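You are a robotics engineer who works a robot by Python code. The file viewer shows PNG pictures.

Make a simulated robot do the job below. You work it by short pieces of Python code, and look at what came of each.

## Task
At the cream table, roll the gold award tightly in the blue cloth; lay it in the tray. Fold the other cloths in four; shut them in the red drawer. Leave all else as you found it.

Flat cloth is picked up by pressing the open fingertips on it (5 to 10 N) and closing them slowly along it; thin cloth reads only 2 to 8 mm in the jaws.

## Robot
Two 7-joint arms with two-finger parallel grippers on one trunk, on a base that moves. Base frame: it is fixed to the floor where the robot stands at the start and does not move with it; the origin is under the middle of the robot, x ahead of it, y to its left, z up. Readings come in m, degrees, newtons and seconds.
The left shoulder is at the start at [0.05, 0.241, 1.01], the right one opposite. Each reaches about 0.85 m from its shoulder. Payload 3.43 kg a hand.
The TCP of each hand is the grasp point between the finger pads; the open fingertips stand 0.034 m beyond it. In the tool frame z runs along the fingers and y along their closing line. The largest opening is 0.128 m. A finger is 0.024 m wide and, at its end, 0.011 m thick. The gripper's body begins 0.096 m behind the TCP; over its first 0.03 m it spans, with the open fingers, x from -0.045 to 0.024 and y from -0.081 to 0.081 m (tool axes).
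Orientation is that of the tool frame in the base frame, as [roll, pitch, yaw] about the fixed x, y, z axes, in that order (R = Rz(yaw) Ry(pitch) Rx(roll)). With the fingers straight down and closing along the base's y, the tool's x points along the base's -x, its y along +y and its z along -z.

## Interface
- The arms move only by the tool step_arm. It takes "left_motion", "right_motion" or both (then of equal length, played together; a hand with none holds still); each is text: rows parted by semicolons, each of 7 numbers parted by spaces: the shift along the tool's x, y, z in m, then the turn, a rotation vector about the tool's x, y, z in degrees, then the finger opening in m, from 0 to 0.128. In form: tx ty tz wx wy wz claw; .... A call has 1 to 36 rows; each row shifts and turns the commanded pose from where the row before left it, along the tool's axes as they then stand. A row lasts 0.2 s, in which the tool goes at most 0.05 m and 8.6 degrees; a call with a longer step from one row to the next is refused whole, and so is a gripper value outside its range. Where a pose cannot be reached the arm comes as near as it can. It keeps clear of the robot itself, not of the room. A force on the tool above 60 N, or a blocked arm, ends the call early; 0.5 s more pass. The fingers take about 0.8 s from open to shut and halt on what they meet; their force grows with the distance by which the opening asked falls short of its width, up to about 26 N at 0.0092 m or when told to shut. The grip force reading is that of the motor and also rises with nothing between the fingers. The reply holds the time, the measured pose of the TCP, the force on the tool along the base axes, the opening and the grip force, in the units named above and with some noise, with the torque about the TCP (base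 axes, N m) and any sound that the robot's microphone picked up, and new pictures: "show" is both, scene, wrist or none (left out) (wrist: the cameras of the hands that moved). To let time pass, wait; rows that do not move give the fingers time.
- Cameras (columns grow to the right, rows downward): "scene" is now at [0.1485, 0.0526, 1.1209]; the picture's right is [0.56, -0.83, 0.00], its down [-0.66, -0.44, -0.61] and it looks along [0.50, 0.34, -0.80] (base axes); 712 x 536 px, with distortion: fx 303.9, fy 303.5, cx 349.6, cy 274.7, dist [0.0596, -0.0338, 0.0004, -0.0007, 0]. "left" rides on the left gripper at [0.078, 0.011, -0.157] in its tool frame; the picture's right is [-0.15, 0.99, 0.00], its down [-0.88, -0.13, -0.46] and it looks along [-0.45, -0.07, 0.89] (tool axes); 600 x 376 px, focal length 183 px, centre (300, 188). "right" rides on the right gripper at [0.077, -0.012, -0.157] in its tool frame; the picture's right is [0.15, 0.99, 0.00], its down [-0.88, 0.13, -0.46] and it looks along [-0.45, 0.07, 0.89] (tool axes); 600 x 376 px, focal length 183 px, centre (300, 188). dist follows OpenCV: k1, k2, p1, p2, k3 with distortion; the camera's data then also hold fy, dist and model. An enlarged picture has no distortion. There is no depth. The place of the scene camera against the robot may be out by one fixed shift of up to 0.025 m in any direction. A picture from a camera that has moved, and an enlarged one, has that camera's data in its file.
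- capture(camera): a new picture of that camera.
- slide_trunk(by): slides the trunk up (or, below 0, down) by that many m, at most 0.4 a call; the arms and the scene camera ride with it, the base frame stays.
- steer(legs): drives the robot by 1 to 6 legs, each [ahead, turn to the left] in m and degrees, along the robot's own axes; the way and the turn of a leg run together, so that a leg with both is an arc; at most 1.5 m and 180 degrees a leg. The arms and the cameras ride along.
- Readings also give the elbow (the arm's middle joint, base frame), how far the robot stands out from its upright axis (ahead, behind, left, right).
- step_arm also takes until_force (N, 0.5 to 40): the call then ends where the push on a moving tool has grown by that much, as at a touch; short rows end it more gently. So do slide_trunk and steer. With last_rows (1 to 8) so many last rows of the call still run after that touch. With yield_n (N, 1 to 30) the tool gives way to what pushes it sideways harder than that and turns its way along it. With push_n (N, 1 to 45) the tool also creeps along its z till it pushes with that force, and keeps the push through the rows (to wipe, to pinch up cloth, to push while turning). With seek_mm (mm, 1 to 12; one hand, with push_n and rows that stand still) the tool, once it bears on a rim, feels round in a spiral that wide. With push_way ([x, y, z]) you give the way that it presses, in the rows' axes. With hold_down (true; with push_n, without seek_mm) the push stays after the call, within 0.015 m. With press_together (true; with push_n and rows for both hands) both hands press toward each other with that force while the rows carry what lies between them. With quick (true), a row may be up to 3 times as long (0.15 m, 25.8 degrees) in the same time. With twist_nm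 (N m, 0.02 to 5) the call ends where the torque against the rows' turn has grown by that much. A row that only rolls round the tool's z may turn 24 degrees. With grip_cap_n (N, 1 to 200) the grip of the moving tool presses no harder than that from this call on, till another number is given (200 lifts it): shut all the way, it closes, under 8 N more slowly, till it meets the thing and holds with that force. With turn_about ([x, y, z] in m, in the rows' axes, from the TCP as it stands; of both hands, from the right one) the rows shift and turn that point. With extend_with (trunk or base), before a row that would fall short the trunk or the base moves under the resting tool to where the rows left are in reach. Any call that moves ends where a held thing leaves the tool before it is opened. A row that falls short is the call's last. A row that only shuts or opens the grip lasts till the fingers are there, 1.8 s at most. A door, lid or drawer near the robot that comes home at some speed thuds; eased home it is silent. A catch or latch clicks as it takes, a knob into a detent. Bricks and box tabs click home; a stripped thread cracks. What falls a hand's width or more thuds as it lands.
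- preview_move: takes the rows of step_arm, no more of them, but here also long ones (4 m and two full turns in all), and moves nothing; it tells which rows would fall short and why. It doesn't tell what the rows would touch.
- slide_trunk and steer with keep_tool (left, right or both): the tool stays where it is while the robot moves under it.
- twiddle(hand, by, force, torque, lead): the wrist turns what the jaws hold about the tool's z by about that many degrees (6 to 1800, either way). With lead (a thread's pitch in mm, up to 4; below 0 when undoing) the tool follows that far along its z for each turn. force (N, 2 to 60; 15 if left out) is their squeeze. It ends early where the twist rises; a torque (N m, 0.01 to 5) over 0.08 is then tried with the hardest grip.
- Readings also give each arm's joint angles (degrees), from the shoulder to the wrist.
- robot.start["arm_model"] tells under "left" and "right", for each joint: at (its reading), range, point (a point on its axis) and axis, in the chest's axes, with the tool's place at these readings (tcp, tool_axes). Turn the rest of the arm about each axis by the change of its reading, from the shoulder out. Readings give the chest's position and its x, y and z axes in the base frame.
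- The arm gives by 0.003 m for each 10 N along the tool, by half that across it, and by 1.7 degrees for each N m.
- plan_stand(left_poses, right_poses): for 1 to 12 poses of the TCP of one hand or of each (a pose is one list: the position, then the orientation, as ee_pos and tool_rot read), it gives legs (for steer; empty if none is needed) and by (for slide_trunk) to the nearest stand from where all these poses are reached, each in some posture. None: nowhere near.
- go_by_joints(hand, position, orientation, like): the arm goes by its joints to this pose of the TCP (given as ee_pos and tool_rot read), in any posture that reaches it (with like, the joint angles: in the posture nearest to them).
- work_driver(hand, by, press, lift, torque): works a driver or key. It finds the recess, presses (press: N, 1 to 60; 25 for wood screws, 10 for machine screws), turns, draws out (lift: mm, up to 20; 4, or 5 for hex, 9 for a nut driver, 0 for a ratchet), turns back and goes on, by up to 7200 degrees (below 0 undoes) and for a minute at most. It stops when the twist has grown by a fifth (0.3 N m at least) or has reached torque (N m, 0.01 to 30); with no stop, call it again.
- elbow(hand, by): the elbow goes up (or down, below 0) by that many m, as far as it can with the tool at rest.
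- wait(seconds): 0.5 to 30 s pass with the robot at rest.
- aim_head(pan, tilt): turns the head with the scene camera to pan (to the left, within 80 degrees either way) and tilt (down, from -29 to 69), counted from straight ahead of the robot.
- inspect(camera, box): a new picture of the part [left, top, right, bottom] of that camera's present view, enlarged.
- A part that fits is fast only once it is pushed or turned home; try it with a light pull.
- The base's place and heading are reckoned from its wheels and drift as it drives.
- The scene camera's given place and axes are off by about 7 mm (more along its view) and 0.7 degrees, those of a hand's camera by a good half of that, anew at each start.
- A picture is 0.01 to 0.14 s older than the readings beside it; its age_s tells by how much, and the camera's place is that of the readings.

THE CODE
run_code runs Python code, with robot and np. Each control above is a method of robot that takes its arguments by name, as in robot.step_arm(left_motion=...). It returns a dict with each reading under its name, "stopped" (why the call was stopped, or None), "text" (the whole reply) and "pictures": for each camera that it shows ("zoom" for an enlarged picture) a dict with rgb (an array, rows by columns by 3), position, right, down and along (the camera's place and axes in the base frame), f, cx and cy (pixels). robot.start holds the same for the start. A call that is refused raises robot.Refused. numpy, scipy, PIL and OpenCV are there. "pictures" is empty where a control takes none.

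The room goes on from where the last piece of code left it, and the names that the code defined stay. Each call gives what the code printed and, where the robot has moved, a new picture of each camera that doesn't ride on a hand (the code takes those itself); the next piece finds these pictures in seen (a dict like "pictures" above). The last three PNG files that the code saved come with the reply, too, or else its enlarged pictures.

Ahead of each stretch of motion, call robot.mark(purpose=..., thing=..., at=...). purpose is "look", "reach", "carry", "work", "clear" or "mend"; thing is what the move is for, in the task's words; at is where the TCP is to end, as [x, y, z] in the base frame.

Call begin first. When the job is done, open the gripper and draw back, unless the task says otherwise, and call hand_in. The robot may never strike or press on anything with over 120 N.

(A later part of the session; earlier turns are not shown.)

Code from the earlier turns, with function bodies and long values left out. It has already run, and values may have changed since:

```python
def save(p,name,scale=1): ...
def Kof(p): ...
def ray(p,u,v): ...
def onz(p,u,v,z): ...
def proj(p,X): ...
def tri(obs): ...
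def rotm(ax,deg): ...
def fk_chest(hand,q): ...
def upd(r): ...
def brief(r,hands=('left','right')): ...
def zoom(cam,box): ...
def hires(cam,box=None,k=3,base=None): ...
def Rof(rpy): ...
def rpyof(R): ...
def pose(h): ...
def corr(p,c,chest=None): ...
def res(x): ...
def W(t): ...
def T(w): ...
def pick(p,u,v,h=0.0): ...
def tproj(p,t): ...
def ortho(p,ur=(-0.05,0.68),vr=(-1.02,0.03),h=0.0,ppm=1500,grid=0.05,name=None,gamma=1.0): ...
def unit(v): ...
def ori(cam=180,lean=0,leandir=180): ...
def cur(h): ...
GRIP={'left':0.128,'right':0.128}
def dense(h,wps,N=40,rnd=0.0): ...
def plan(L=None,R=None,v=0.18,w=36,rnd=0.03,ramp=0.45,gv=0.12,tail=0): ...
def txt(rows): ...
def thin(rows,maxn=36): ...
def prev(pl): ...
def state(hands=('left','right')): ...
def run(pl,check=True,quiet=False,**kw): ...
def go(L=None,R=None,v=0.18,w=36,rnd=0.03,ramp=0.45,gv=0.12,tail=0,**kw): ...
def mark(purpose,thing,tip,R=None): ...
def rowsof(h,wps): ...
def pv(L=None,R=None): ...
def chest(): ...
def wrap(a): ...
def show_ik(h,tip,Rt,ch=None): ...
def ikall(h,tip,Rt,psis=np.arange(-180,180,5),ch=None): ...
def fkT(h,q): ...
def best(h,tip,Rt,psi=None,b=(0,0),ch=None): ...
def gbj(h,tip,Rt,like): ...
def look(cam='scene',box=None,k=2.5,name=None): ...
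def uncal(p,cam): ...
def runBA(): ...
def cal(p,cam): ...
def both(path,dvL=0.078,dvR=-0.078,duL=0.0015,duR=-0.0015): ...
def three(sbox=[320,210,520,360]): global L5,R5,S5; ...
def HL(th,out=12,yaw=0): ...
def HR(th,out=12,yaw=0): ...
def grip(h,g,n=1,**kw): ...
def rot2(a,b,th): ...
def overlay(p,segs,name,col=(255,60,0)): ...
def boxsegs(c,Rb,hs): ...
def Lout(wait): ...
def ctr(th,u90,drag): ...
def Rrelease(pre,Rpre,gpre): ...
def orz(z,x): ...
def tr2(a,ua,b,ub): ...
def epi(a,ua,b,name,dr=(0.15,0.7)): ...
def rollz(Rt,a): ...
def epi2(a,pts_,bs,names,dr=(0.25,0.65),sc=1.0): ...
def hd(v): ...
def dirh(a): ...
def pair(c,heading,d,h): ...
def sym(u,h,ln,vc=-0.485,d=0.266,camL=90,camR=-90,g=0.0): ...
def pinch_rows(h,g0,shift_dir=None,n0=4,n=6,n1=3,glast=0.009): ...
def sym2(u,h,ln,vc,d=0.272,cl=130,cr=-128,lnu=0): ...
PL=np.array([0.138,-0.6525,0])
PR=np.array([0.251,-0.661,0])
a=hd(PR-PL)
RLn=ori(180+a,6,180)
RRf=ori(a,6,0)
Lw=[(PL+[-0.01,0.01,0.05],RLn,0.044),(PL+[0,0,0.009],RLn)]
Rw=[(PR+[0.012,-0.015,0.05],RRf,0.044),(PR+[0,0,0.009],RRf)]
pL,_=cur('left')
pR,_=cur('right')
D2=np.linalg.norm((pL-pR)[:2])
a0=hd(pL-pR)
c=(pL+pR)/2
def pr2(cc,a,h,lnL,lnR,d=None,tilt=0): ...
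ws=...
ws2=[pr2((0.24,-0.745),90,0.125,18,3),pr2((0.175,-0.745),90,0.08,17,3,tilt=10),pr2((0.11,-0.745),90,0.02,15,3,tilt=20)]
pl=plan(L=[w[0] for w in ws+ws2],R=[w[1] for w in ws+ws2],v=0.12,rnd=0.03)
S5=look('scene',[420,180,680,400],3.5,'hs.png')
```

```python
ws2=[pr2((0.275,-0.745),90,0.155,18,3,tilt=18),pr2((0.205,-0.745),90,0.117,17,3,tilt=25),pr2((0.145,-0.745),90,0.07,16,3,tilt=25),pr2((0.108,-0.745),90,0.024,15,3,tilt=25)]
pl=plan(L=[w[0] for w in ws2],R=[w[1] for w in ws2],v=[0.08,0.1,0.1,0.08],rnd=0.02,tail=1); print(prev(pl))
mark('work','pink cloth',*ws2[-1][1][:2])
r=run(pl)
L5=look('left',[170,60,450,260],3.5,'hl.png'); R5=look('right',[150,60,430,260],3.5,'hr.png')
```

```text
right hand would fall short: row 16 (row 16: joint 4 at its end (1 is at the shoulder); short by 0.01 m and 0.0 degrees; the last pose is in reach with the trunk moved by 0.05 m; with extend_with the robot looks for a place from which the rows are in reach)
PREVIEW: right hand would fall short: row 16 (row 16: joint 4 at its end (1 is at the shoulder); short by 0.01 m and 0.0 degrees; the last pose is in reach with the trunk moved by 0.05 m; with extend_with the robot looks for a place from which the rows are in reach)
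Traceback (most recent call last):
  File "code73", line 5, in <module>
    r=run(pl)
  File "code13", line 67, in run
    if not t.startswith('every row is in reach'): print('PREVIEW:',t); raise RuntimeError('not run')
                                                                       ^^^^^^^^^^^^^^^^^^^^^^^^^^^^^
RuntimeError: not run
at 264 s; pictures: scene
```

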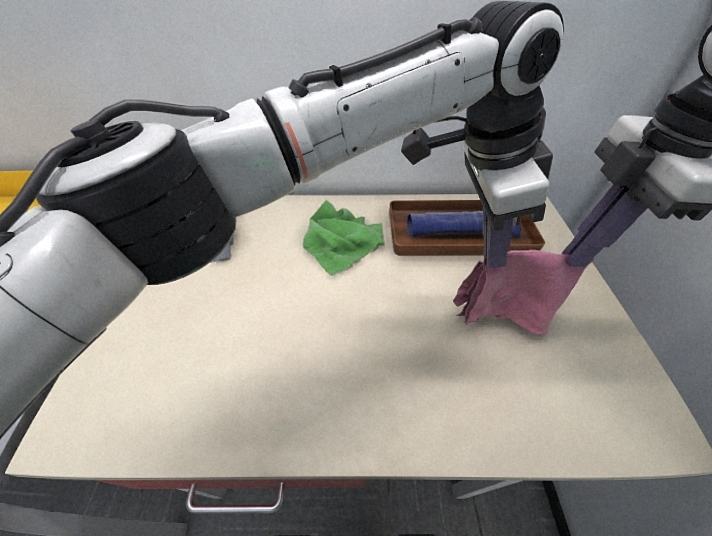

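```python
ws2=[pr2((0.285,-0.745),90,0.155,18,3,tilt=16),pr2((0.215,-0.745),90,0.117,17,3,tilt=22),pr2((0.157,-0.745),90,0.07,16,3,tilt=22),pr2((0.12,-0.745),90,0.024,15,3,tilt=22)]
pl=plan(L=[w[0] for w in ws2],R=[w[1] for w in ws2],v=[0.08,0.1,0.1,0.08],rnd=0.02,tail=1)
mark('work','pink cloth',*ws2[-1][1][:2])
r=run(pl)
L5=look('left',[170,60,450,260],3.5,'hl.png'); R5=look('right',[150,60,430,260],3.5,'hr.png')
```

```text
t=267.0 rows=17 stopped=None ["left joints allow a turn about the tool's z of: [70.0, -130.0]", "right joints allow a turn about the tool's z of: [200.0, -140.0]"]
 left: tip [ 0.1197 -0.6891  0.0244] z [ 0.36 -0.26 -0.9 ] x [ 0.09  0.97 -0.24] F [ 1.9 -0.3  0.8] w 0.0038 gf 25.9 q [79.8, -13.9, -101.5, 94.6, 53.3, -75.7, 22.2] elb [ 0.11 -0.33  0.31]
 right: tip [ 0.1211 -0.7998  0.024 ] z [ 0.37  0.05 -0.93] x [ 0.02 -1.   -0.05] F [-0.1 -0.6 -0.1] w 0.0038 gf 25.5 q [60.2, 90.3, -85.3, 141.1, 51.7, -60.0, -29.3] elb [-0.16 -1.03  0.36]
at 267 s; pictures: scene, hl.png, hr.png
```

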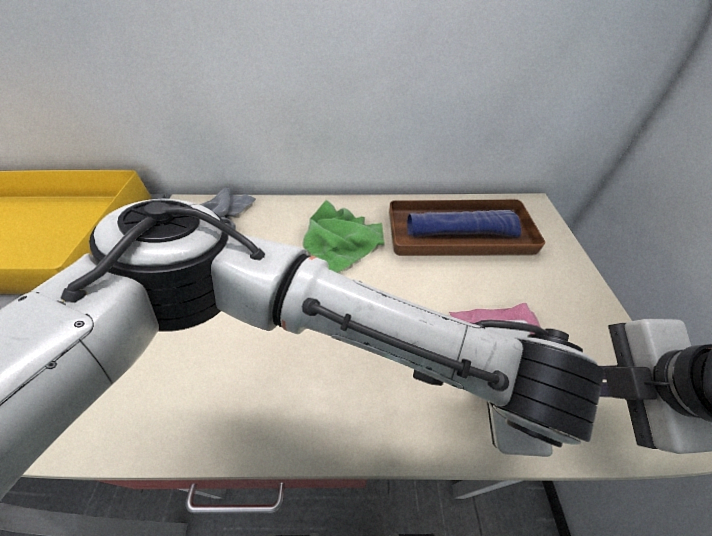

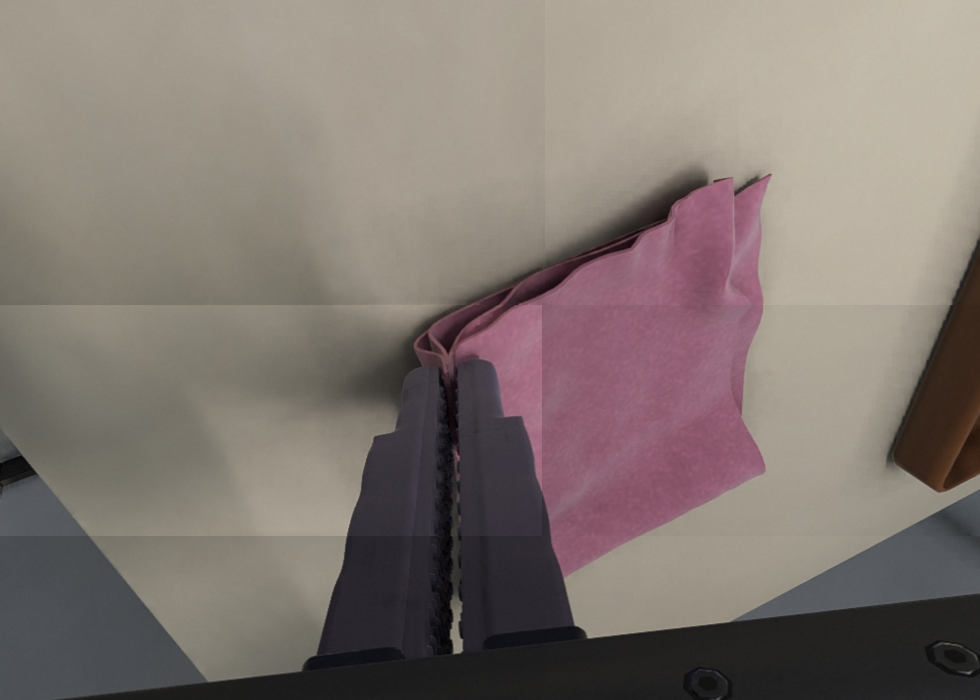

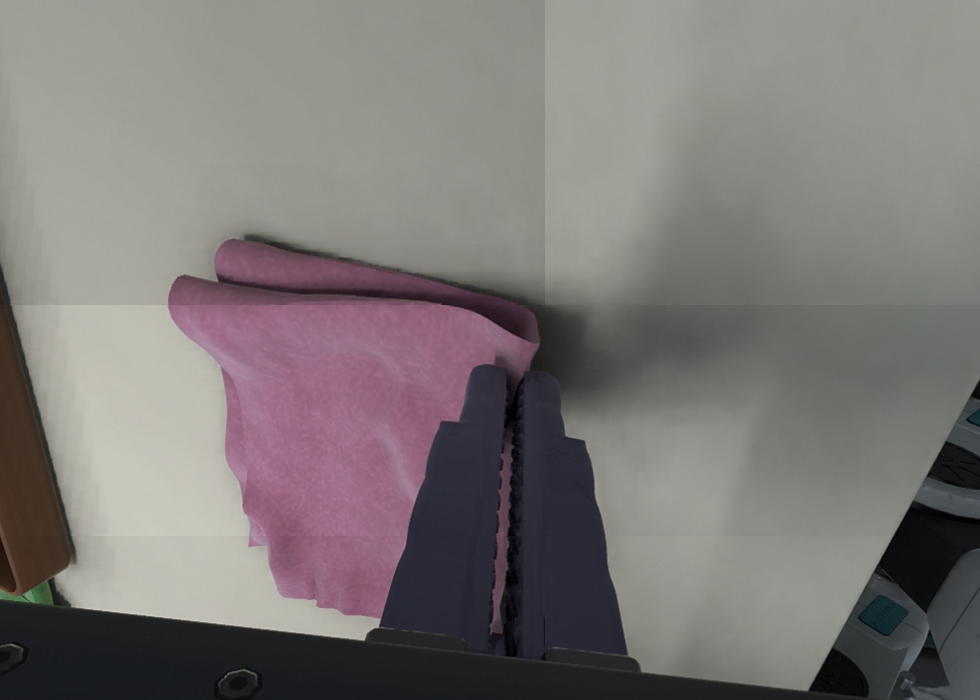

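```python
pL,RL_=cur('left'); pR,RR_=cur('right'); GRIP['left']=GRIP['right']=0.004
mark('clear','pink cloth',pR+[0,0,0.06])
a,b=pr2((0.111,-0.745),90,0.022,15,3,tilt=15); a2,b2=pr2((0.11,-0.745),90,0.07,13,3,tilt=5)
Lw=[(a[0],a[1],0.028),(a2[0],a2[1],0.032),([0.19,-0.55,0.12],ori(120,8,110),0.03),([0.27,-0.40,0.12],ori(170,4,150),0.03)]
Rw=[(b[0],b[1],0.028),(b2[0],b2[1],0.032),([0.22,-0.76,0.13],ori(-90,5,-120),0.03),([0.38,-0.66,0.14],ori(-70,15,-160),0.03)]
r=go(L=Lw,R=Rw,v=[0.03,0.1,0.18,0.18],gv=0.05,rnd=0.02,w=40)
S5=look('scene',[430,280,620,430],4.5,'hs.png')
L5=look('left',[170,60,450,260],3.5,'hl.png'); R5=look('right',[150,60,430,260],3.5,'hr.png')
```

```text
t=271.2 rows=18 stopped=None ["left joints allow a turn about the tool's z of: [220.0, -120.0]", "right joints allow a turn about the tool's z of: [240.0, -100.0]"]
 left: tip [ 0.2706 -0.3998  0.1203] z [ 0.07 -0.04 -1.  ] x [-0.98  0.17 -0.07] F [-0.2 -1.6 -0.1] w 0.029 gf 0.0 q [86.1, 24.2, -81.1, 88.9, 83.8, -93.6, 53.7] elb [ 0.1  -0.13  0.35]
 right: tip [ 0.3794 -0.6605  0.1407] z [ 0.25  0.09 -0.97] x [ 0.34 -0.94 -0.  ] F [-0.5 -1.7  0.9] w 0.0308 gf 0.1 q [85.2, 33.4, -76.3, 78.3, 77.6, -86.0, -66.1] elb [ 0.09 -0.88  0.35]
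at 271 s; pictures: scene, hs.png, hl.png, hr.png
```

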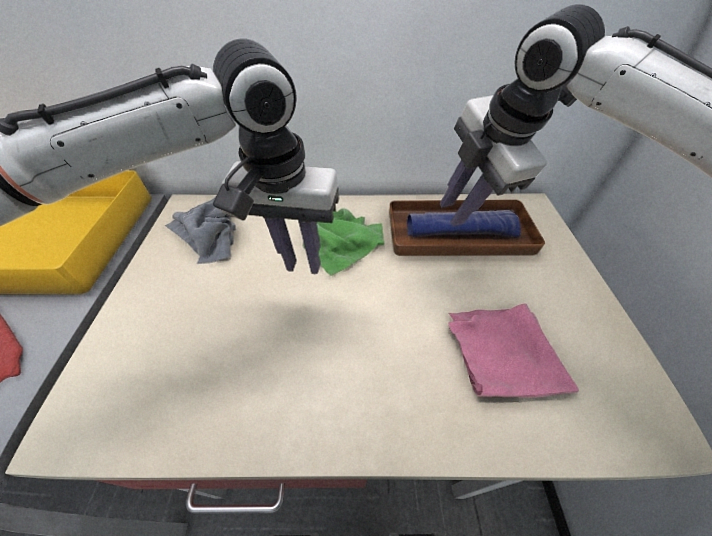

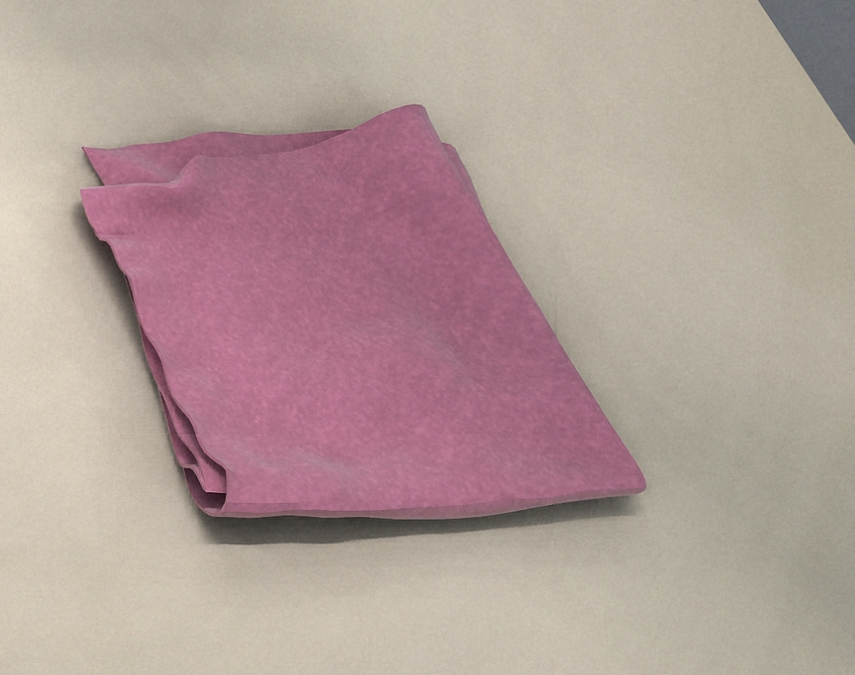

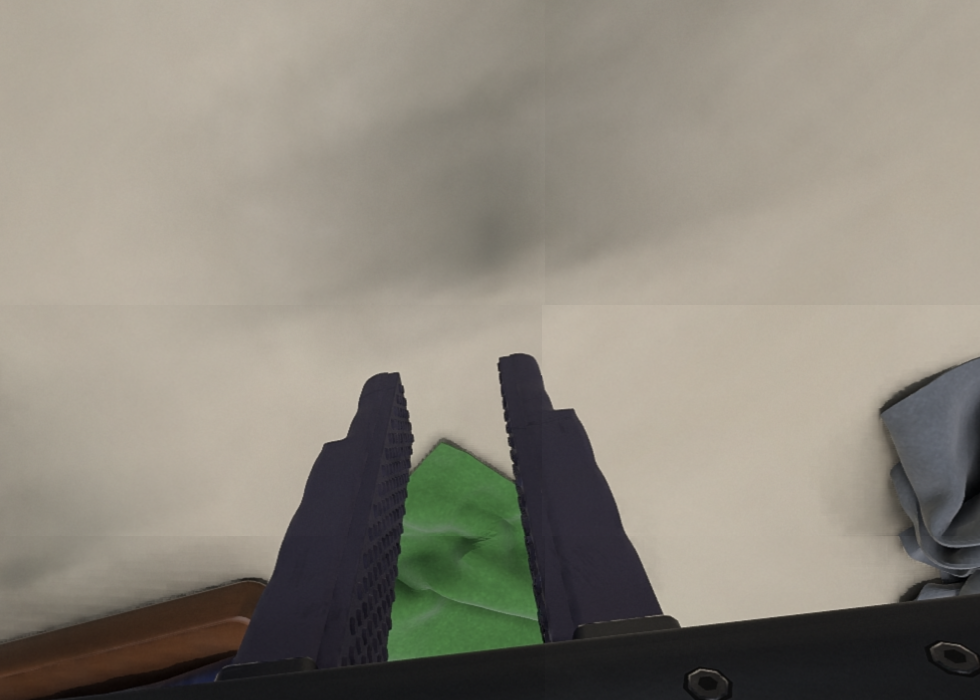

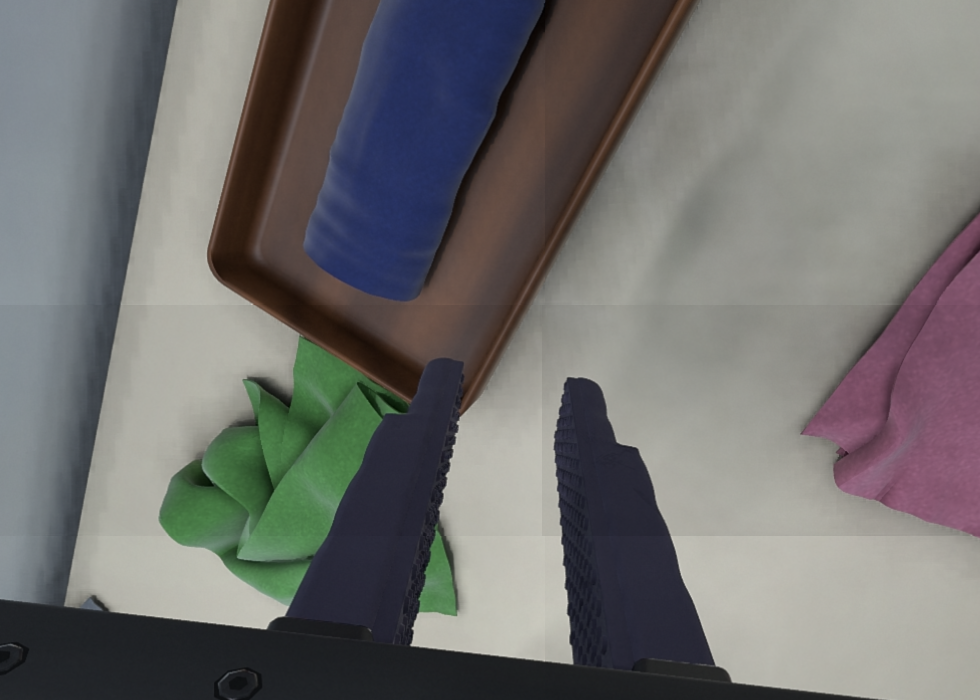

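```python
ortho(S5,ur=(0.07,0.31),vr=(-0.88,-0.62),h=0.012,ppm=2800,grid=0.02,name='o1.png');
S6=look('scene',[300,195,400,285],6); save(S6,'hs.png',1.6)
R6=look('right',[190,145,295,245],6); save(R6,'hr.png',1.6)
```

```text
at 271 s; pictures: o1.png, hs.png, hr.png
```

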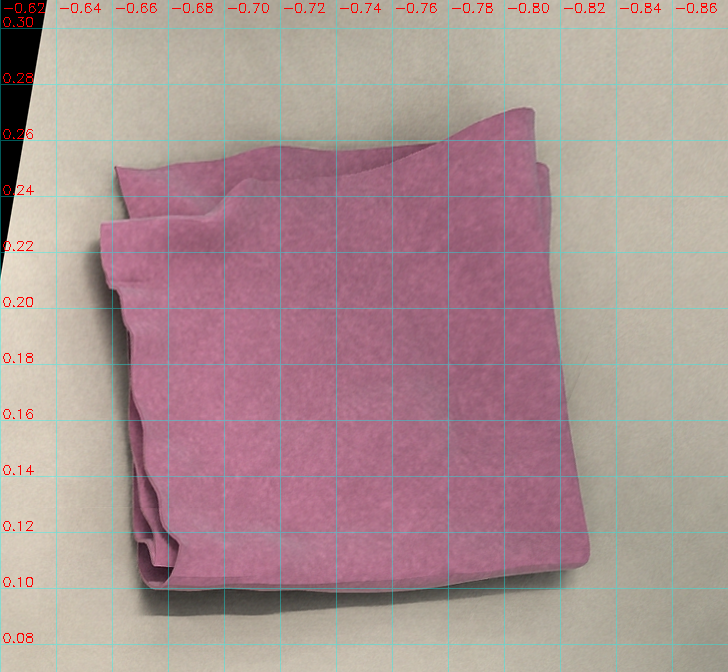

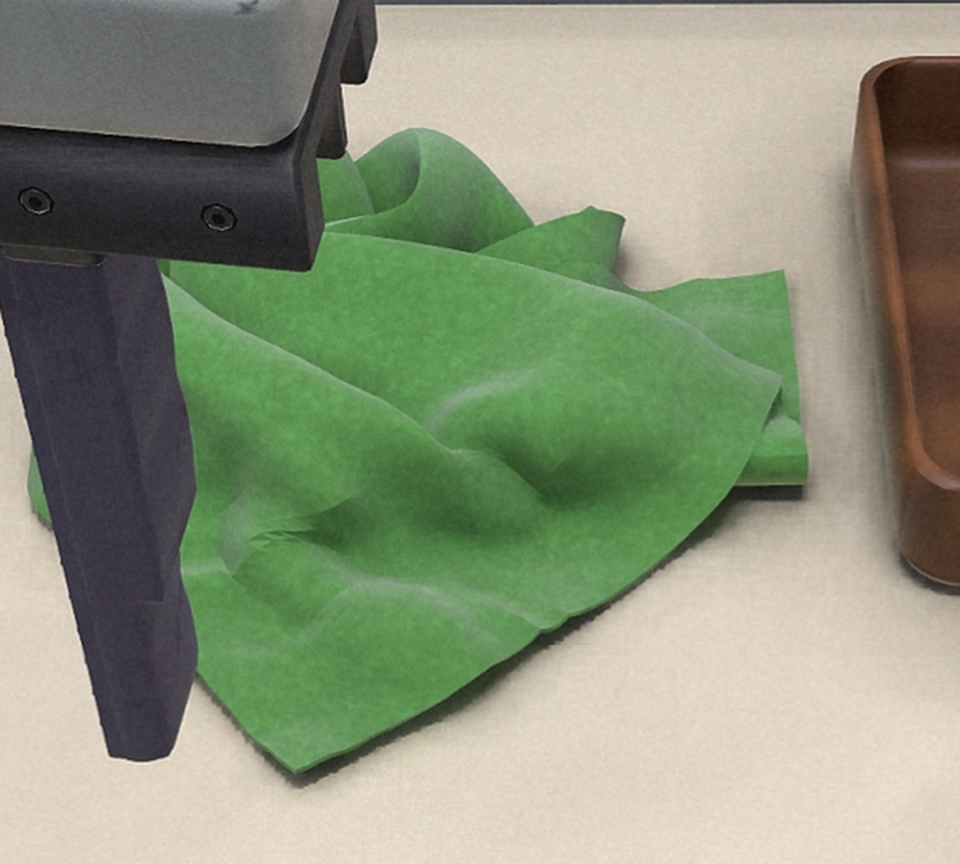

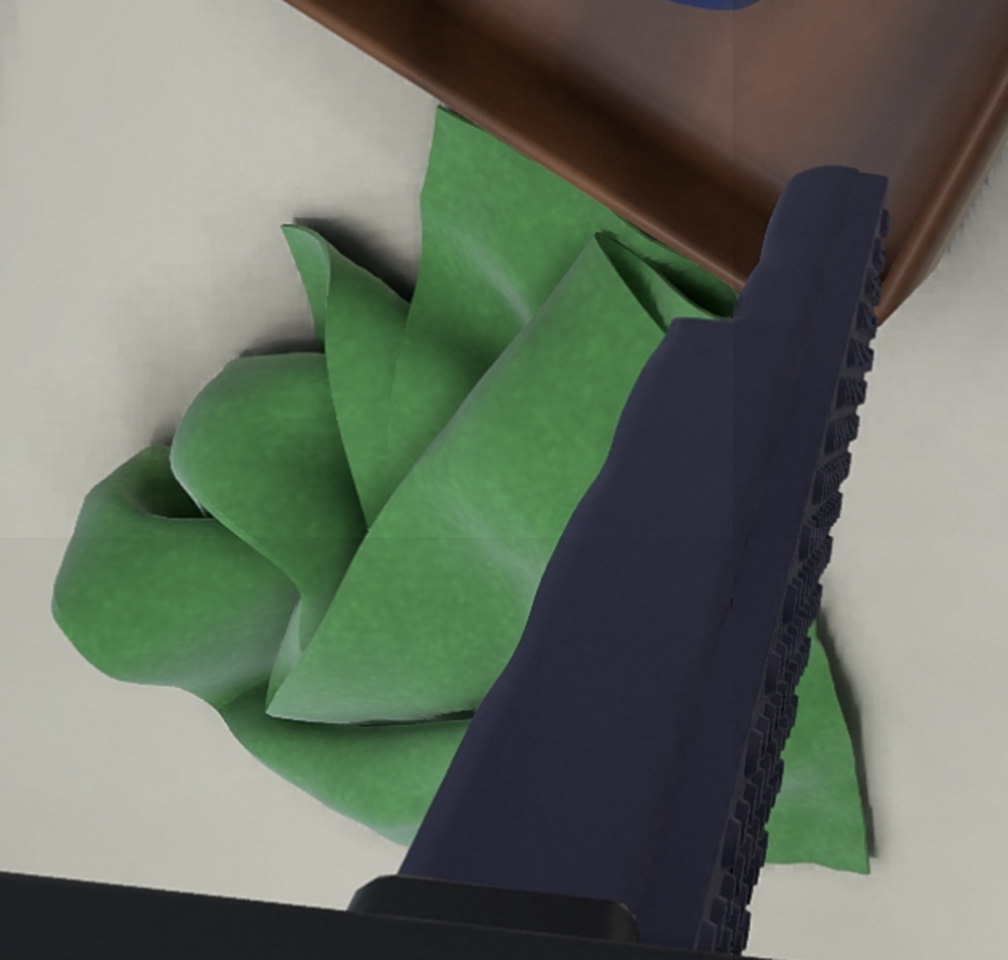

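```python
G1=tr2(S6,(297/1.6,771/1.6),L5,(442,441)); print(G1); G1=G1[0]
h1=hd(pick(S6,200/1.6,672/1.6,0.008)-G1); h2=hd(pick(S6,450/1.6,695/1.6,0.008)-G1); b=(h1+h2)/2; print(h1,h2,b)
def corner_pinch(h,C,b,ins=0.015,g=0.03,via=None,lean=0,leandir=180,what='cloth',n=6):
    P_=np.array(C,float)+dirh(b)*ins; P_[2]=0; Rp=ori(b+180,lean,leandir)
    mark('reach',what,P_,Rp)
    wp=(via or [])+[(P_+[0,0,0.045],Rp,g),(P_+[0,0,0.005],Rp,g)]
    go(**{'L' if h=='left' else 'R':wp},v=[0.17]*(len(wp)-1)+[0.07],w=40,rnd=0.02,quiet=True)
    mark('work',what,P_,Rp)
    r=run({h:pinch_rows(h,g,n=n)},push_n=7); GRIP[h]=0.0; return r
r=corner_pinch('left',G1,b,what='green cloth')
```

```text
(array([ 0.3513, -0.4356,  0.0007]), 0.0005)
43.26066126059719 -64.50471851015406 -10.622028624778437
t=282.3 rows=13 stopped=None ["left joints allow a turn about the tool's z of: [190.0, -150.0]"]
 left: tip [ 0.3662 -0.4394  0.0007] z [ 0. -0. -1.] x [-0.98  0.19 -0.  ] F [ 1.1 -0.7  6.6] w 0.0 gf 2.5 q [77.9, -3.0, -84.0, 34.0, 77.9, -83.6, 25.8] elb [ 0.12 -0.28  0.31]
at 282 s; pictures: scene
```

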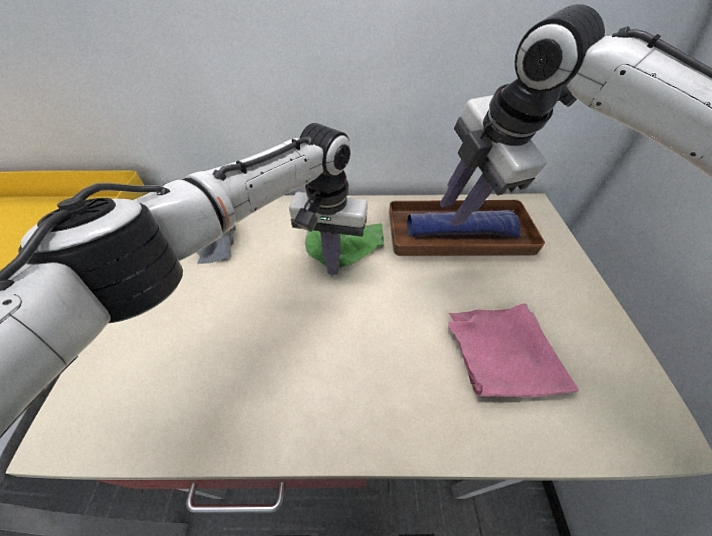

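```python
L5=look('left',[240,130,360,225],6,'hl.png'); S6=look('scene',[300,215,400,290],6,'hs.png'); R6=look('right',[230,180,330,260],6,'hr.png')
```

```text
at 282 s; pictures: hl.png, hs.png, hr.png
```

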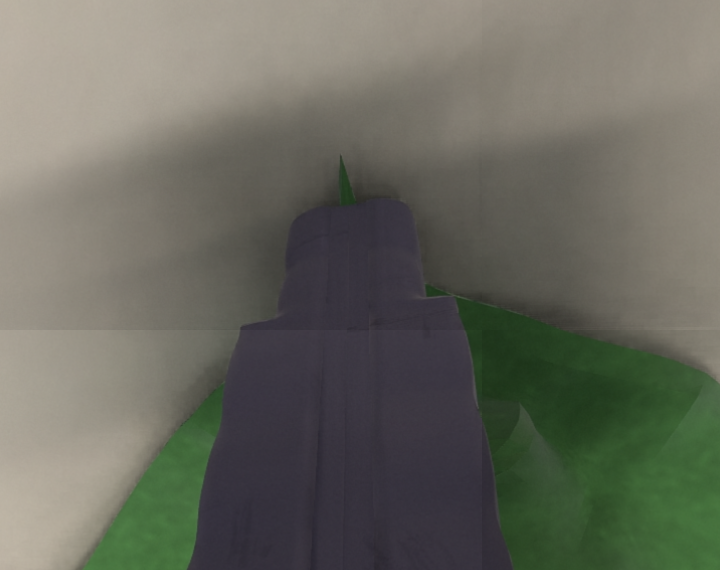

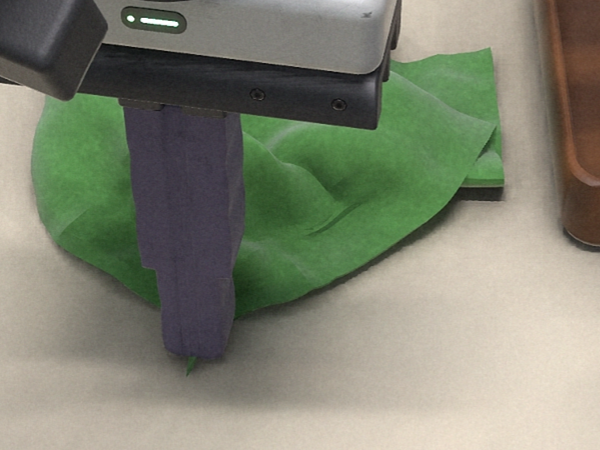

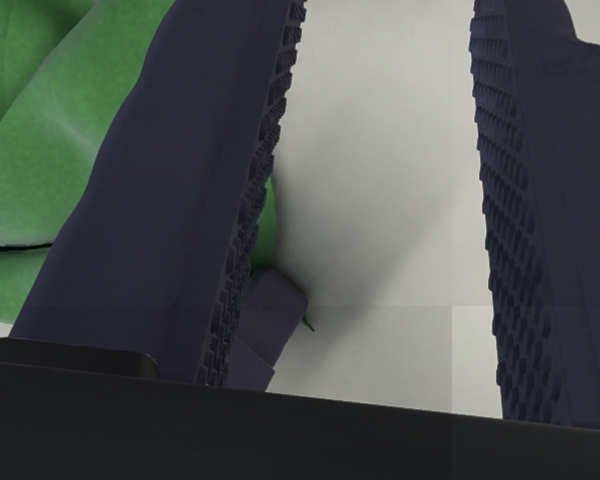

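```python
p,Rt=cur('left')
mark('work','green cloth',[0.09,-0.46,0.03])
r=go(L=[(p+[-0.008,0,0.035],)],v=0.08,tail=1)
L5=look('left',[240,130,360,225],6,'hl.png'); S6=look('scene',[300,215,400,290],6,'hs.png')
```

```text
t=283.6 rows=6 stopped=None ["left joints allow a turn about the tool's z of: [200.0, -140.0]"]
 left: tip [ 0.3576 -0.4394  0.032 ] z [ 0. -0. -1.] x [-0.98  0.19 -0.  ] F [ 0.8 -0.9 -2. ] w 0.0 gf 1.8 q [80.0, 1.0, -82.6, 43.2, 78.0, -87.5, 30.6] elb [ 0.12 -0.25  0.32]
at 284 s; pictures: scene, hl.png, hs.png
```

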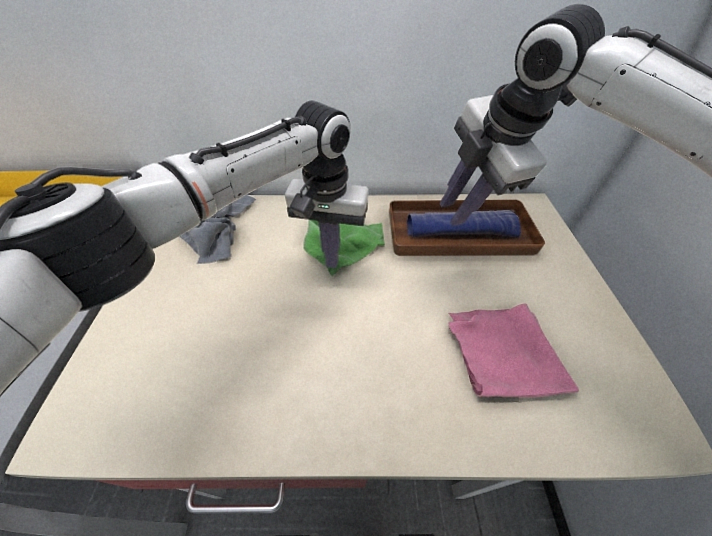

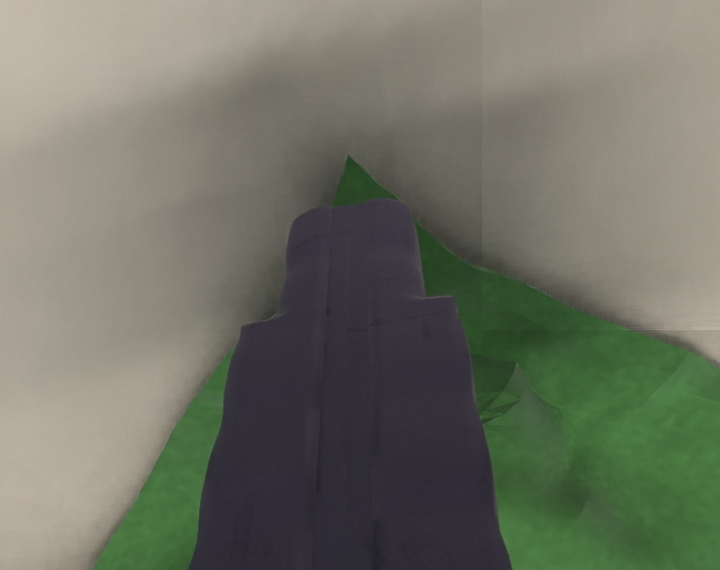

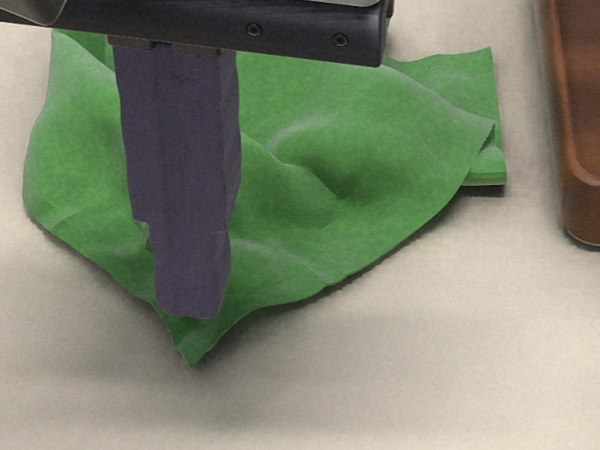

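```python
G1=pick(S6,192,367,0.004); print(G1,pick(L5,349,155,0.004))
P_=G1+dirh(-10)*0.026; P_[2]=0
mark('mend','green cloth',P_)
r=go(L=[(P_+[0,0,0.03],None,0.044),(P_+[0,0,0.005],None,0.044)],v=0.06,gv=0.09,rnd=0.003,quiet=True)
r=run({'left':pinch_rows('left',0.044,n=8)},push_n=7); GRIP['left']=0.0
L5=look('left',[240,130,360,225],6,'hl.png')
```

```text
[ 0.3467 -0.4384  0.004 ] [ 0.3464 -0.4373  0.004 ]
t=298.7 rows=15 stopped=None ["left joints allow a turn about the tool's z of: [190.0, -150.0]"]
 left: tip [ 0.3727 -0.443   0.0006] z [ 0.01  0.   -1.  ] x [-0.98  0.19 -0.01] F [ 1.2 -0.5  6.2] w 0.0035 gf 8.0 q [77.8, -6.3, -81.9, 28.1, 75.7, -83.6, 23.1] elb [ 0.11 -0.29  0.31]
at 299 s; pictures: scene, hl.png
```

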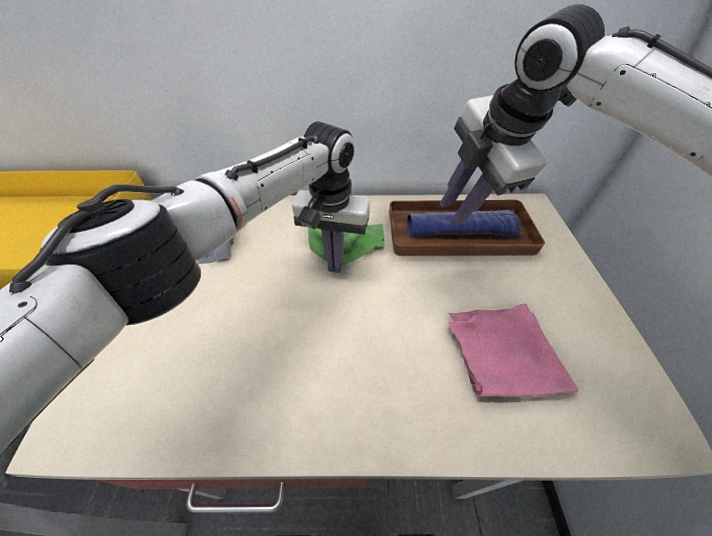

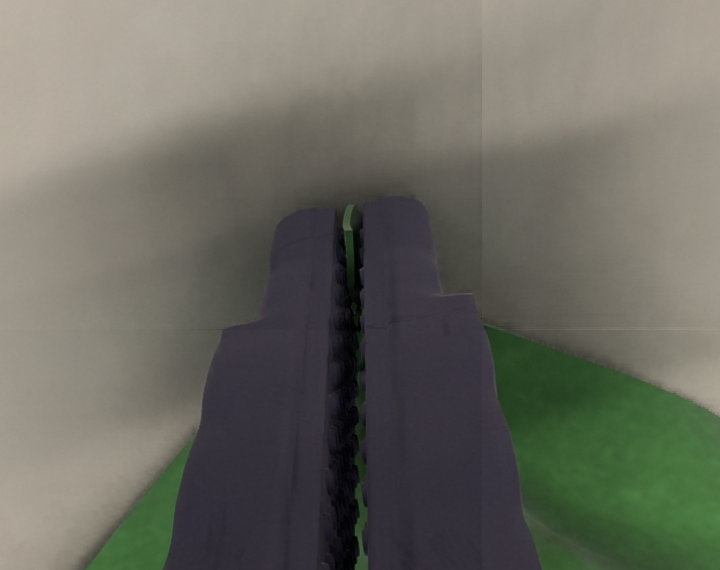

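```python
p,Rt=cur('left')
mark('work','green cloth',[0.085,-0.45,0.04])
r=go(L=[(p+[-0.03,0,0.04],ori(170,5,90)),([0.2,-0.45,0.045],ori(170,15,90)),([0.085,-0.45,0.04],ori(170,22,90))],v=[0.1,0.13,0.13],rnd=0.03,tail=1)
S5=look('scene',[250,210,420,410],4.5,'hs.png'); R5=look('right',[190,100,400,260],4.5,'hr.png')
```

```text
t=302.0 rows=16 stopped=None ["left joints allow a turn about the tool's z of: [250.0, -120.0]"]
 left: tip [ 0.0844 -0.4498  0.039 ] z [-0.01 -0.38 -0.93] x [-0.99  0.16 -0.06] F [ 2.5 -1.2 -0.2] w 0.0032 gf 7.9 q [60.7, 40.4, -76.4, 128.2, 71.8, -76.6, 73.2] elb [ 0.03 -0.05  0.25]
at 303 s; pictures: scene, hs.png, hr.png
```

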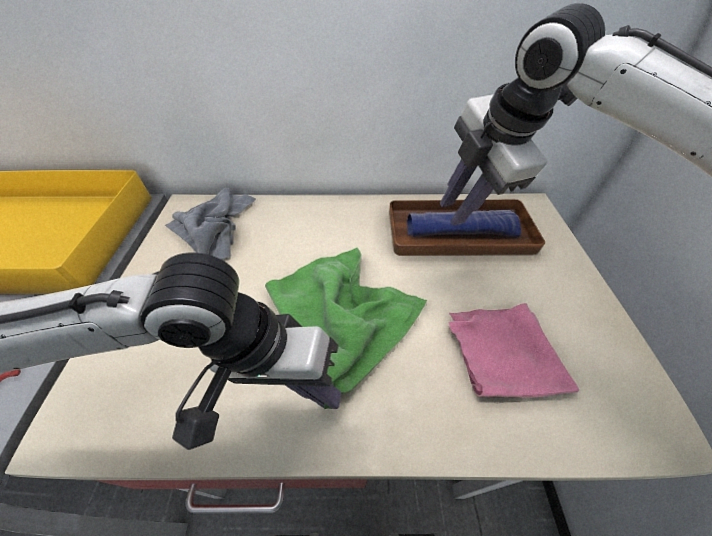

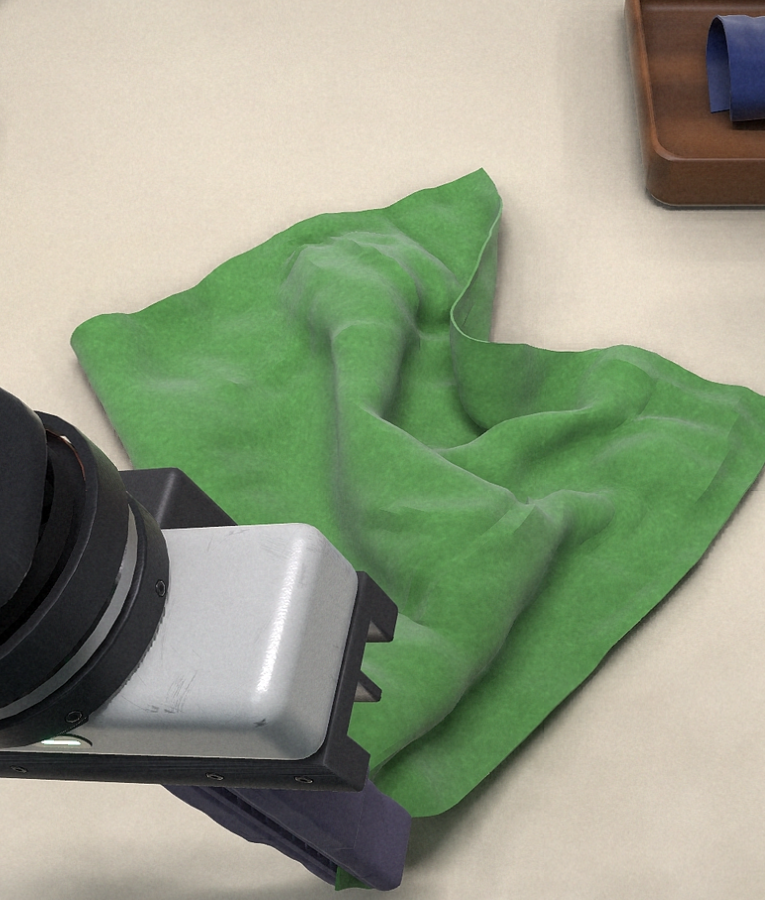

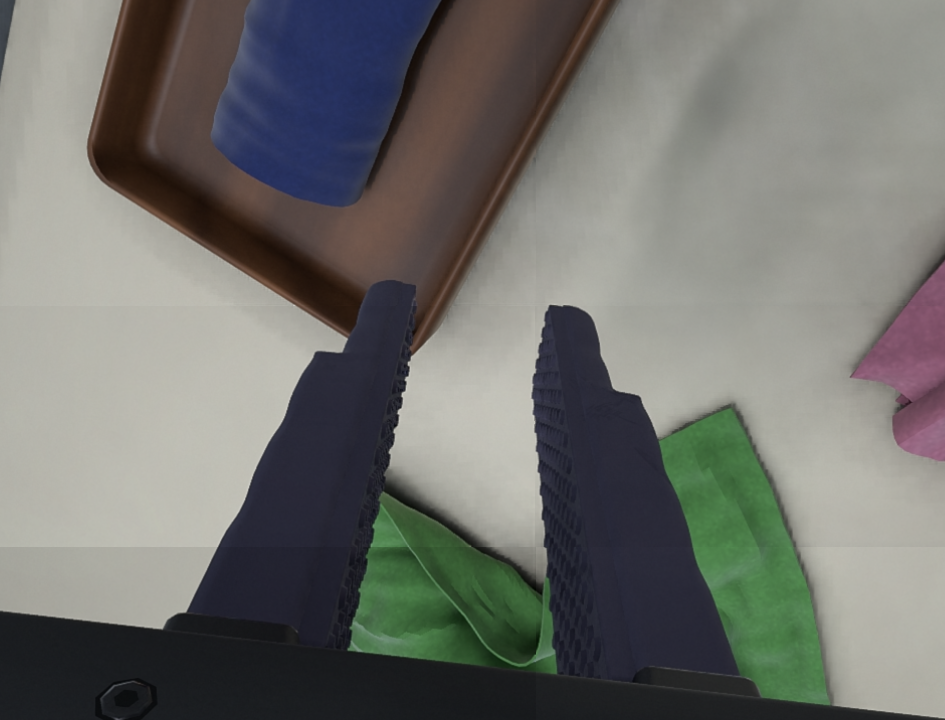

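```python
S6=look('scene',[380,270,450,340],6)
G2=pick(R5,733,405,0.004); print(G2,tr2(R5,(733,405),cal(seen['scene'],'scene'),(426.5,300)))
h1=hd(pick(R5,790,520,0.004)-G2); h2=hd(pick(R5,665,438,0.006)-G2); print(h1,h2); b=((h1%360)+(h2%360))/2; print(b, np.linalg.norm((G2-cur('left')[0])[:2]))
r=corner_pinch('right',G2,b,ins=0.023,g=0.04,what='green cloth',n=8)
R5=look('right',[240,130,360,225],6,'hr.png')
```

```text
[ 0.2855 -0.629   0.004 ] (array([ 0.2855, -0.6276,  0.0021]), 0.0008)
148.98188371118084 63.29396872182576
106.1379262165033 0.2693762078207918
t=313.6 rows=15 stopped=None ["right joints allow a turn about the tool's z of: [240.0, -120.0]"]
 right: tip [ 0.2795 -0.6064 -0.0006] z [-0.    0.01 -1.  ] x [ 0.28 -0.96 -0.01] F [-1.6  0.1  7.2] w 0.0028 gf 12.3 q [73.4, 26.3, -83.4, 81.4, 75.7, -86.7, -51.2] elb [ 0.09 -0.84  0.29]
at 314 s; pictures: scene, hr.png
```

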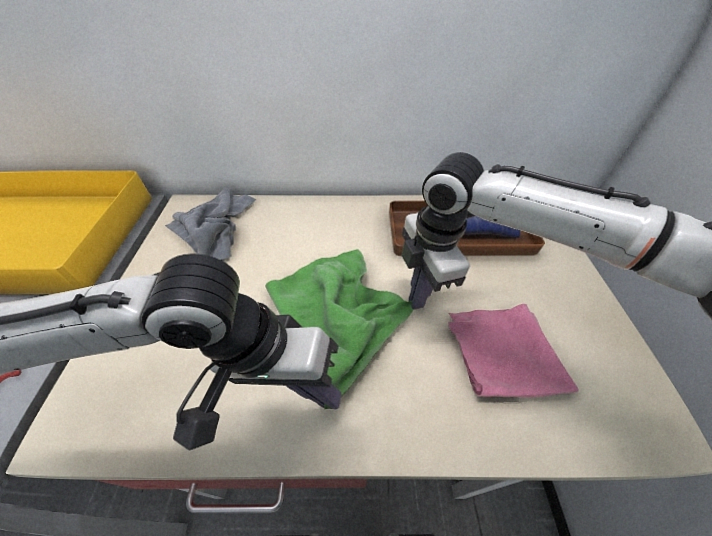

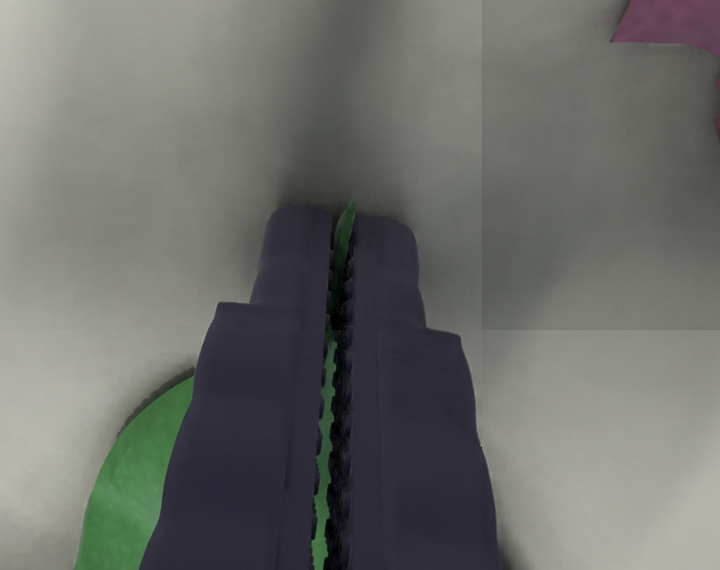

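```python
pL,_=cur('left'); pR,_=cur('right'); print((pL+pR)/2,hd(pL-pR),np.linalg.norm(pL-pR))
seq=[((0.175,-0.52),135,0.252,0.09,20,6,165,-80),((0.17,-0.48),108,0.254,0.21,22,16,146,-108),((0.17,-0.45),90,0.256,0.335,25,25,132,-130)]
Lw=[];Rw=[]
for cc,a,d,h,lnl,lnr,cl,cr in seq:
    l,r_=pair(cc,a,d,h); Lw.append((l,ori(cl,lnl,90),0.0)); Rw.append((r_,ori(cr,lnr,-90),0.0))
mark('work','green cloth',*Lw[-1][:2])
r=go(L=Lw,R=Rw,v=0.17,rnd=0.05,tail=5)
S5=look('scene',[120,100,520,460],2.5,'hs.png')
L5=look('left',[150,0,450,230],3,'hl.png'); R5=look('right',[150,0,450,230],3,'hr.png')
```

```text
[ 0.182  -0.5281  0.0193] 141.22463597083654 0.2531693686169657
t=317.5 rows=19 stopped=None ["left joints allow a turn about the tool's z of: [190.0, -160.0]", "right joints allow a turn about the tool's z of: [160.0, -200.0]"]
 left: tip [ 0.1704 -0.3219  0.3348] z [-0.   -0.42 -0.91] x [-0.67  0.67 -0.31] F [ 0.5 -0.6 -1.2] w 0.0032 gf 8.1 q [93.7, 48.9, -54.2, 102.0, 116.0, -105.0, 15.8] elb [ 0.03 -0.02  0.4 ]
 right: tip [ 0.1693 -0.5761  0.3314] z [ 0.    0.42 -0.91] x [-0.64 -0.7  -0.32] F [2.8 1.7 0.6] w 0.0028 gf 12.1 q [95.9, 40.6, -57.6, 103.4, 113.4, -100.4, 22.4] elb [ 0.06 -0.91  0.41]
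at 320 s; pictures: scene, hs.png, hl.png, hr.png
```

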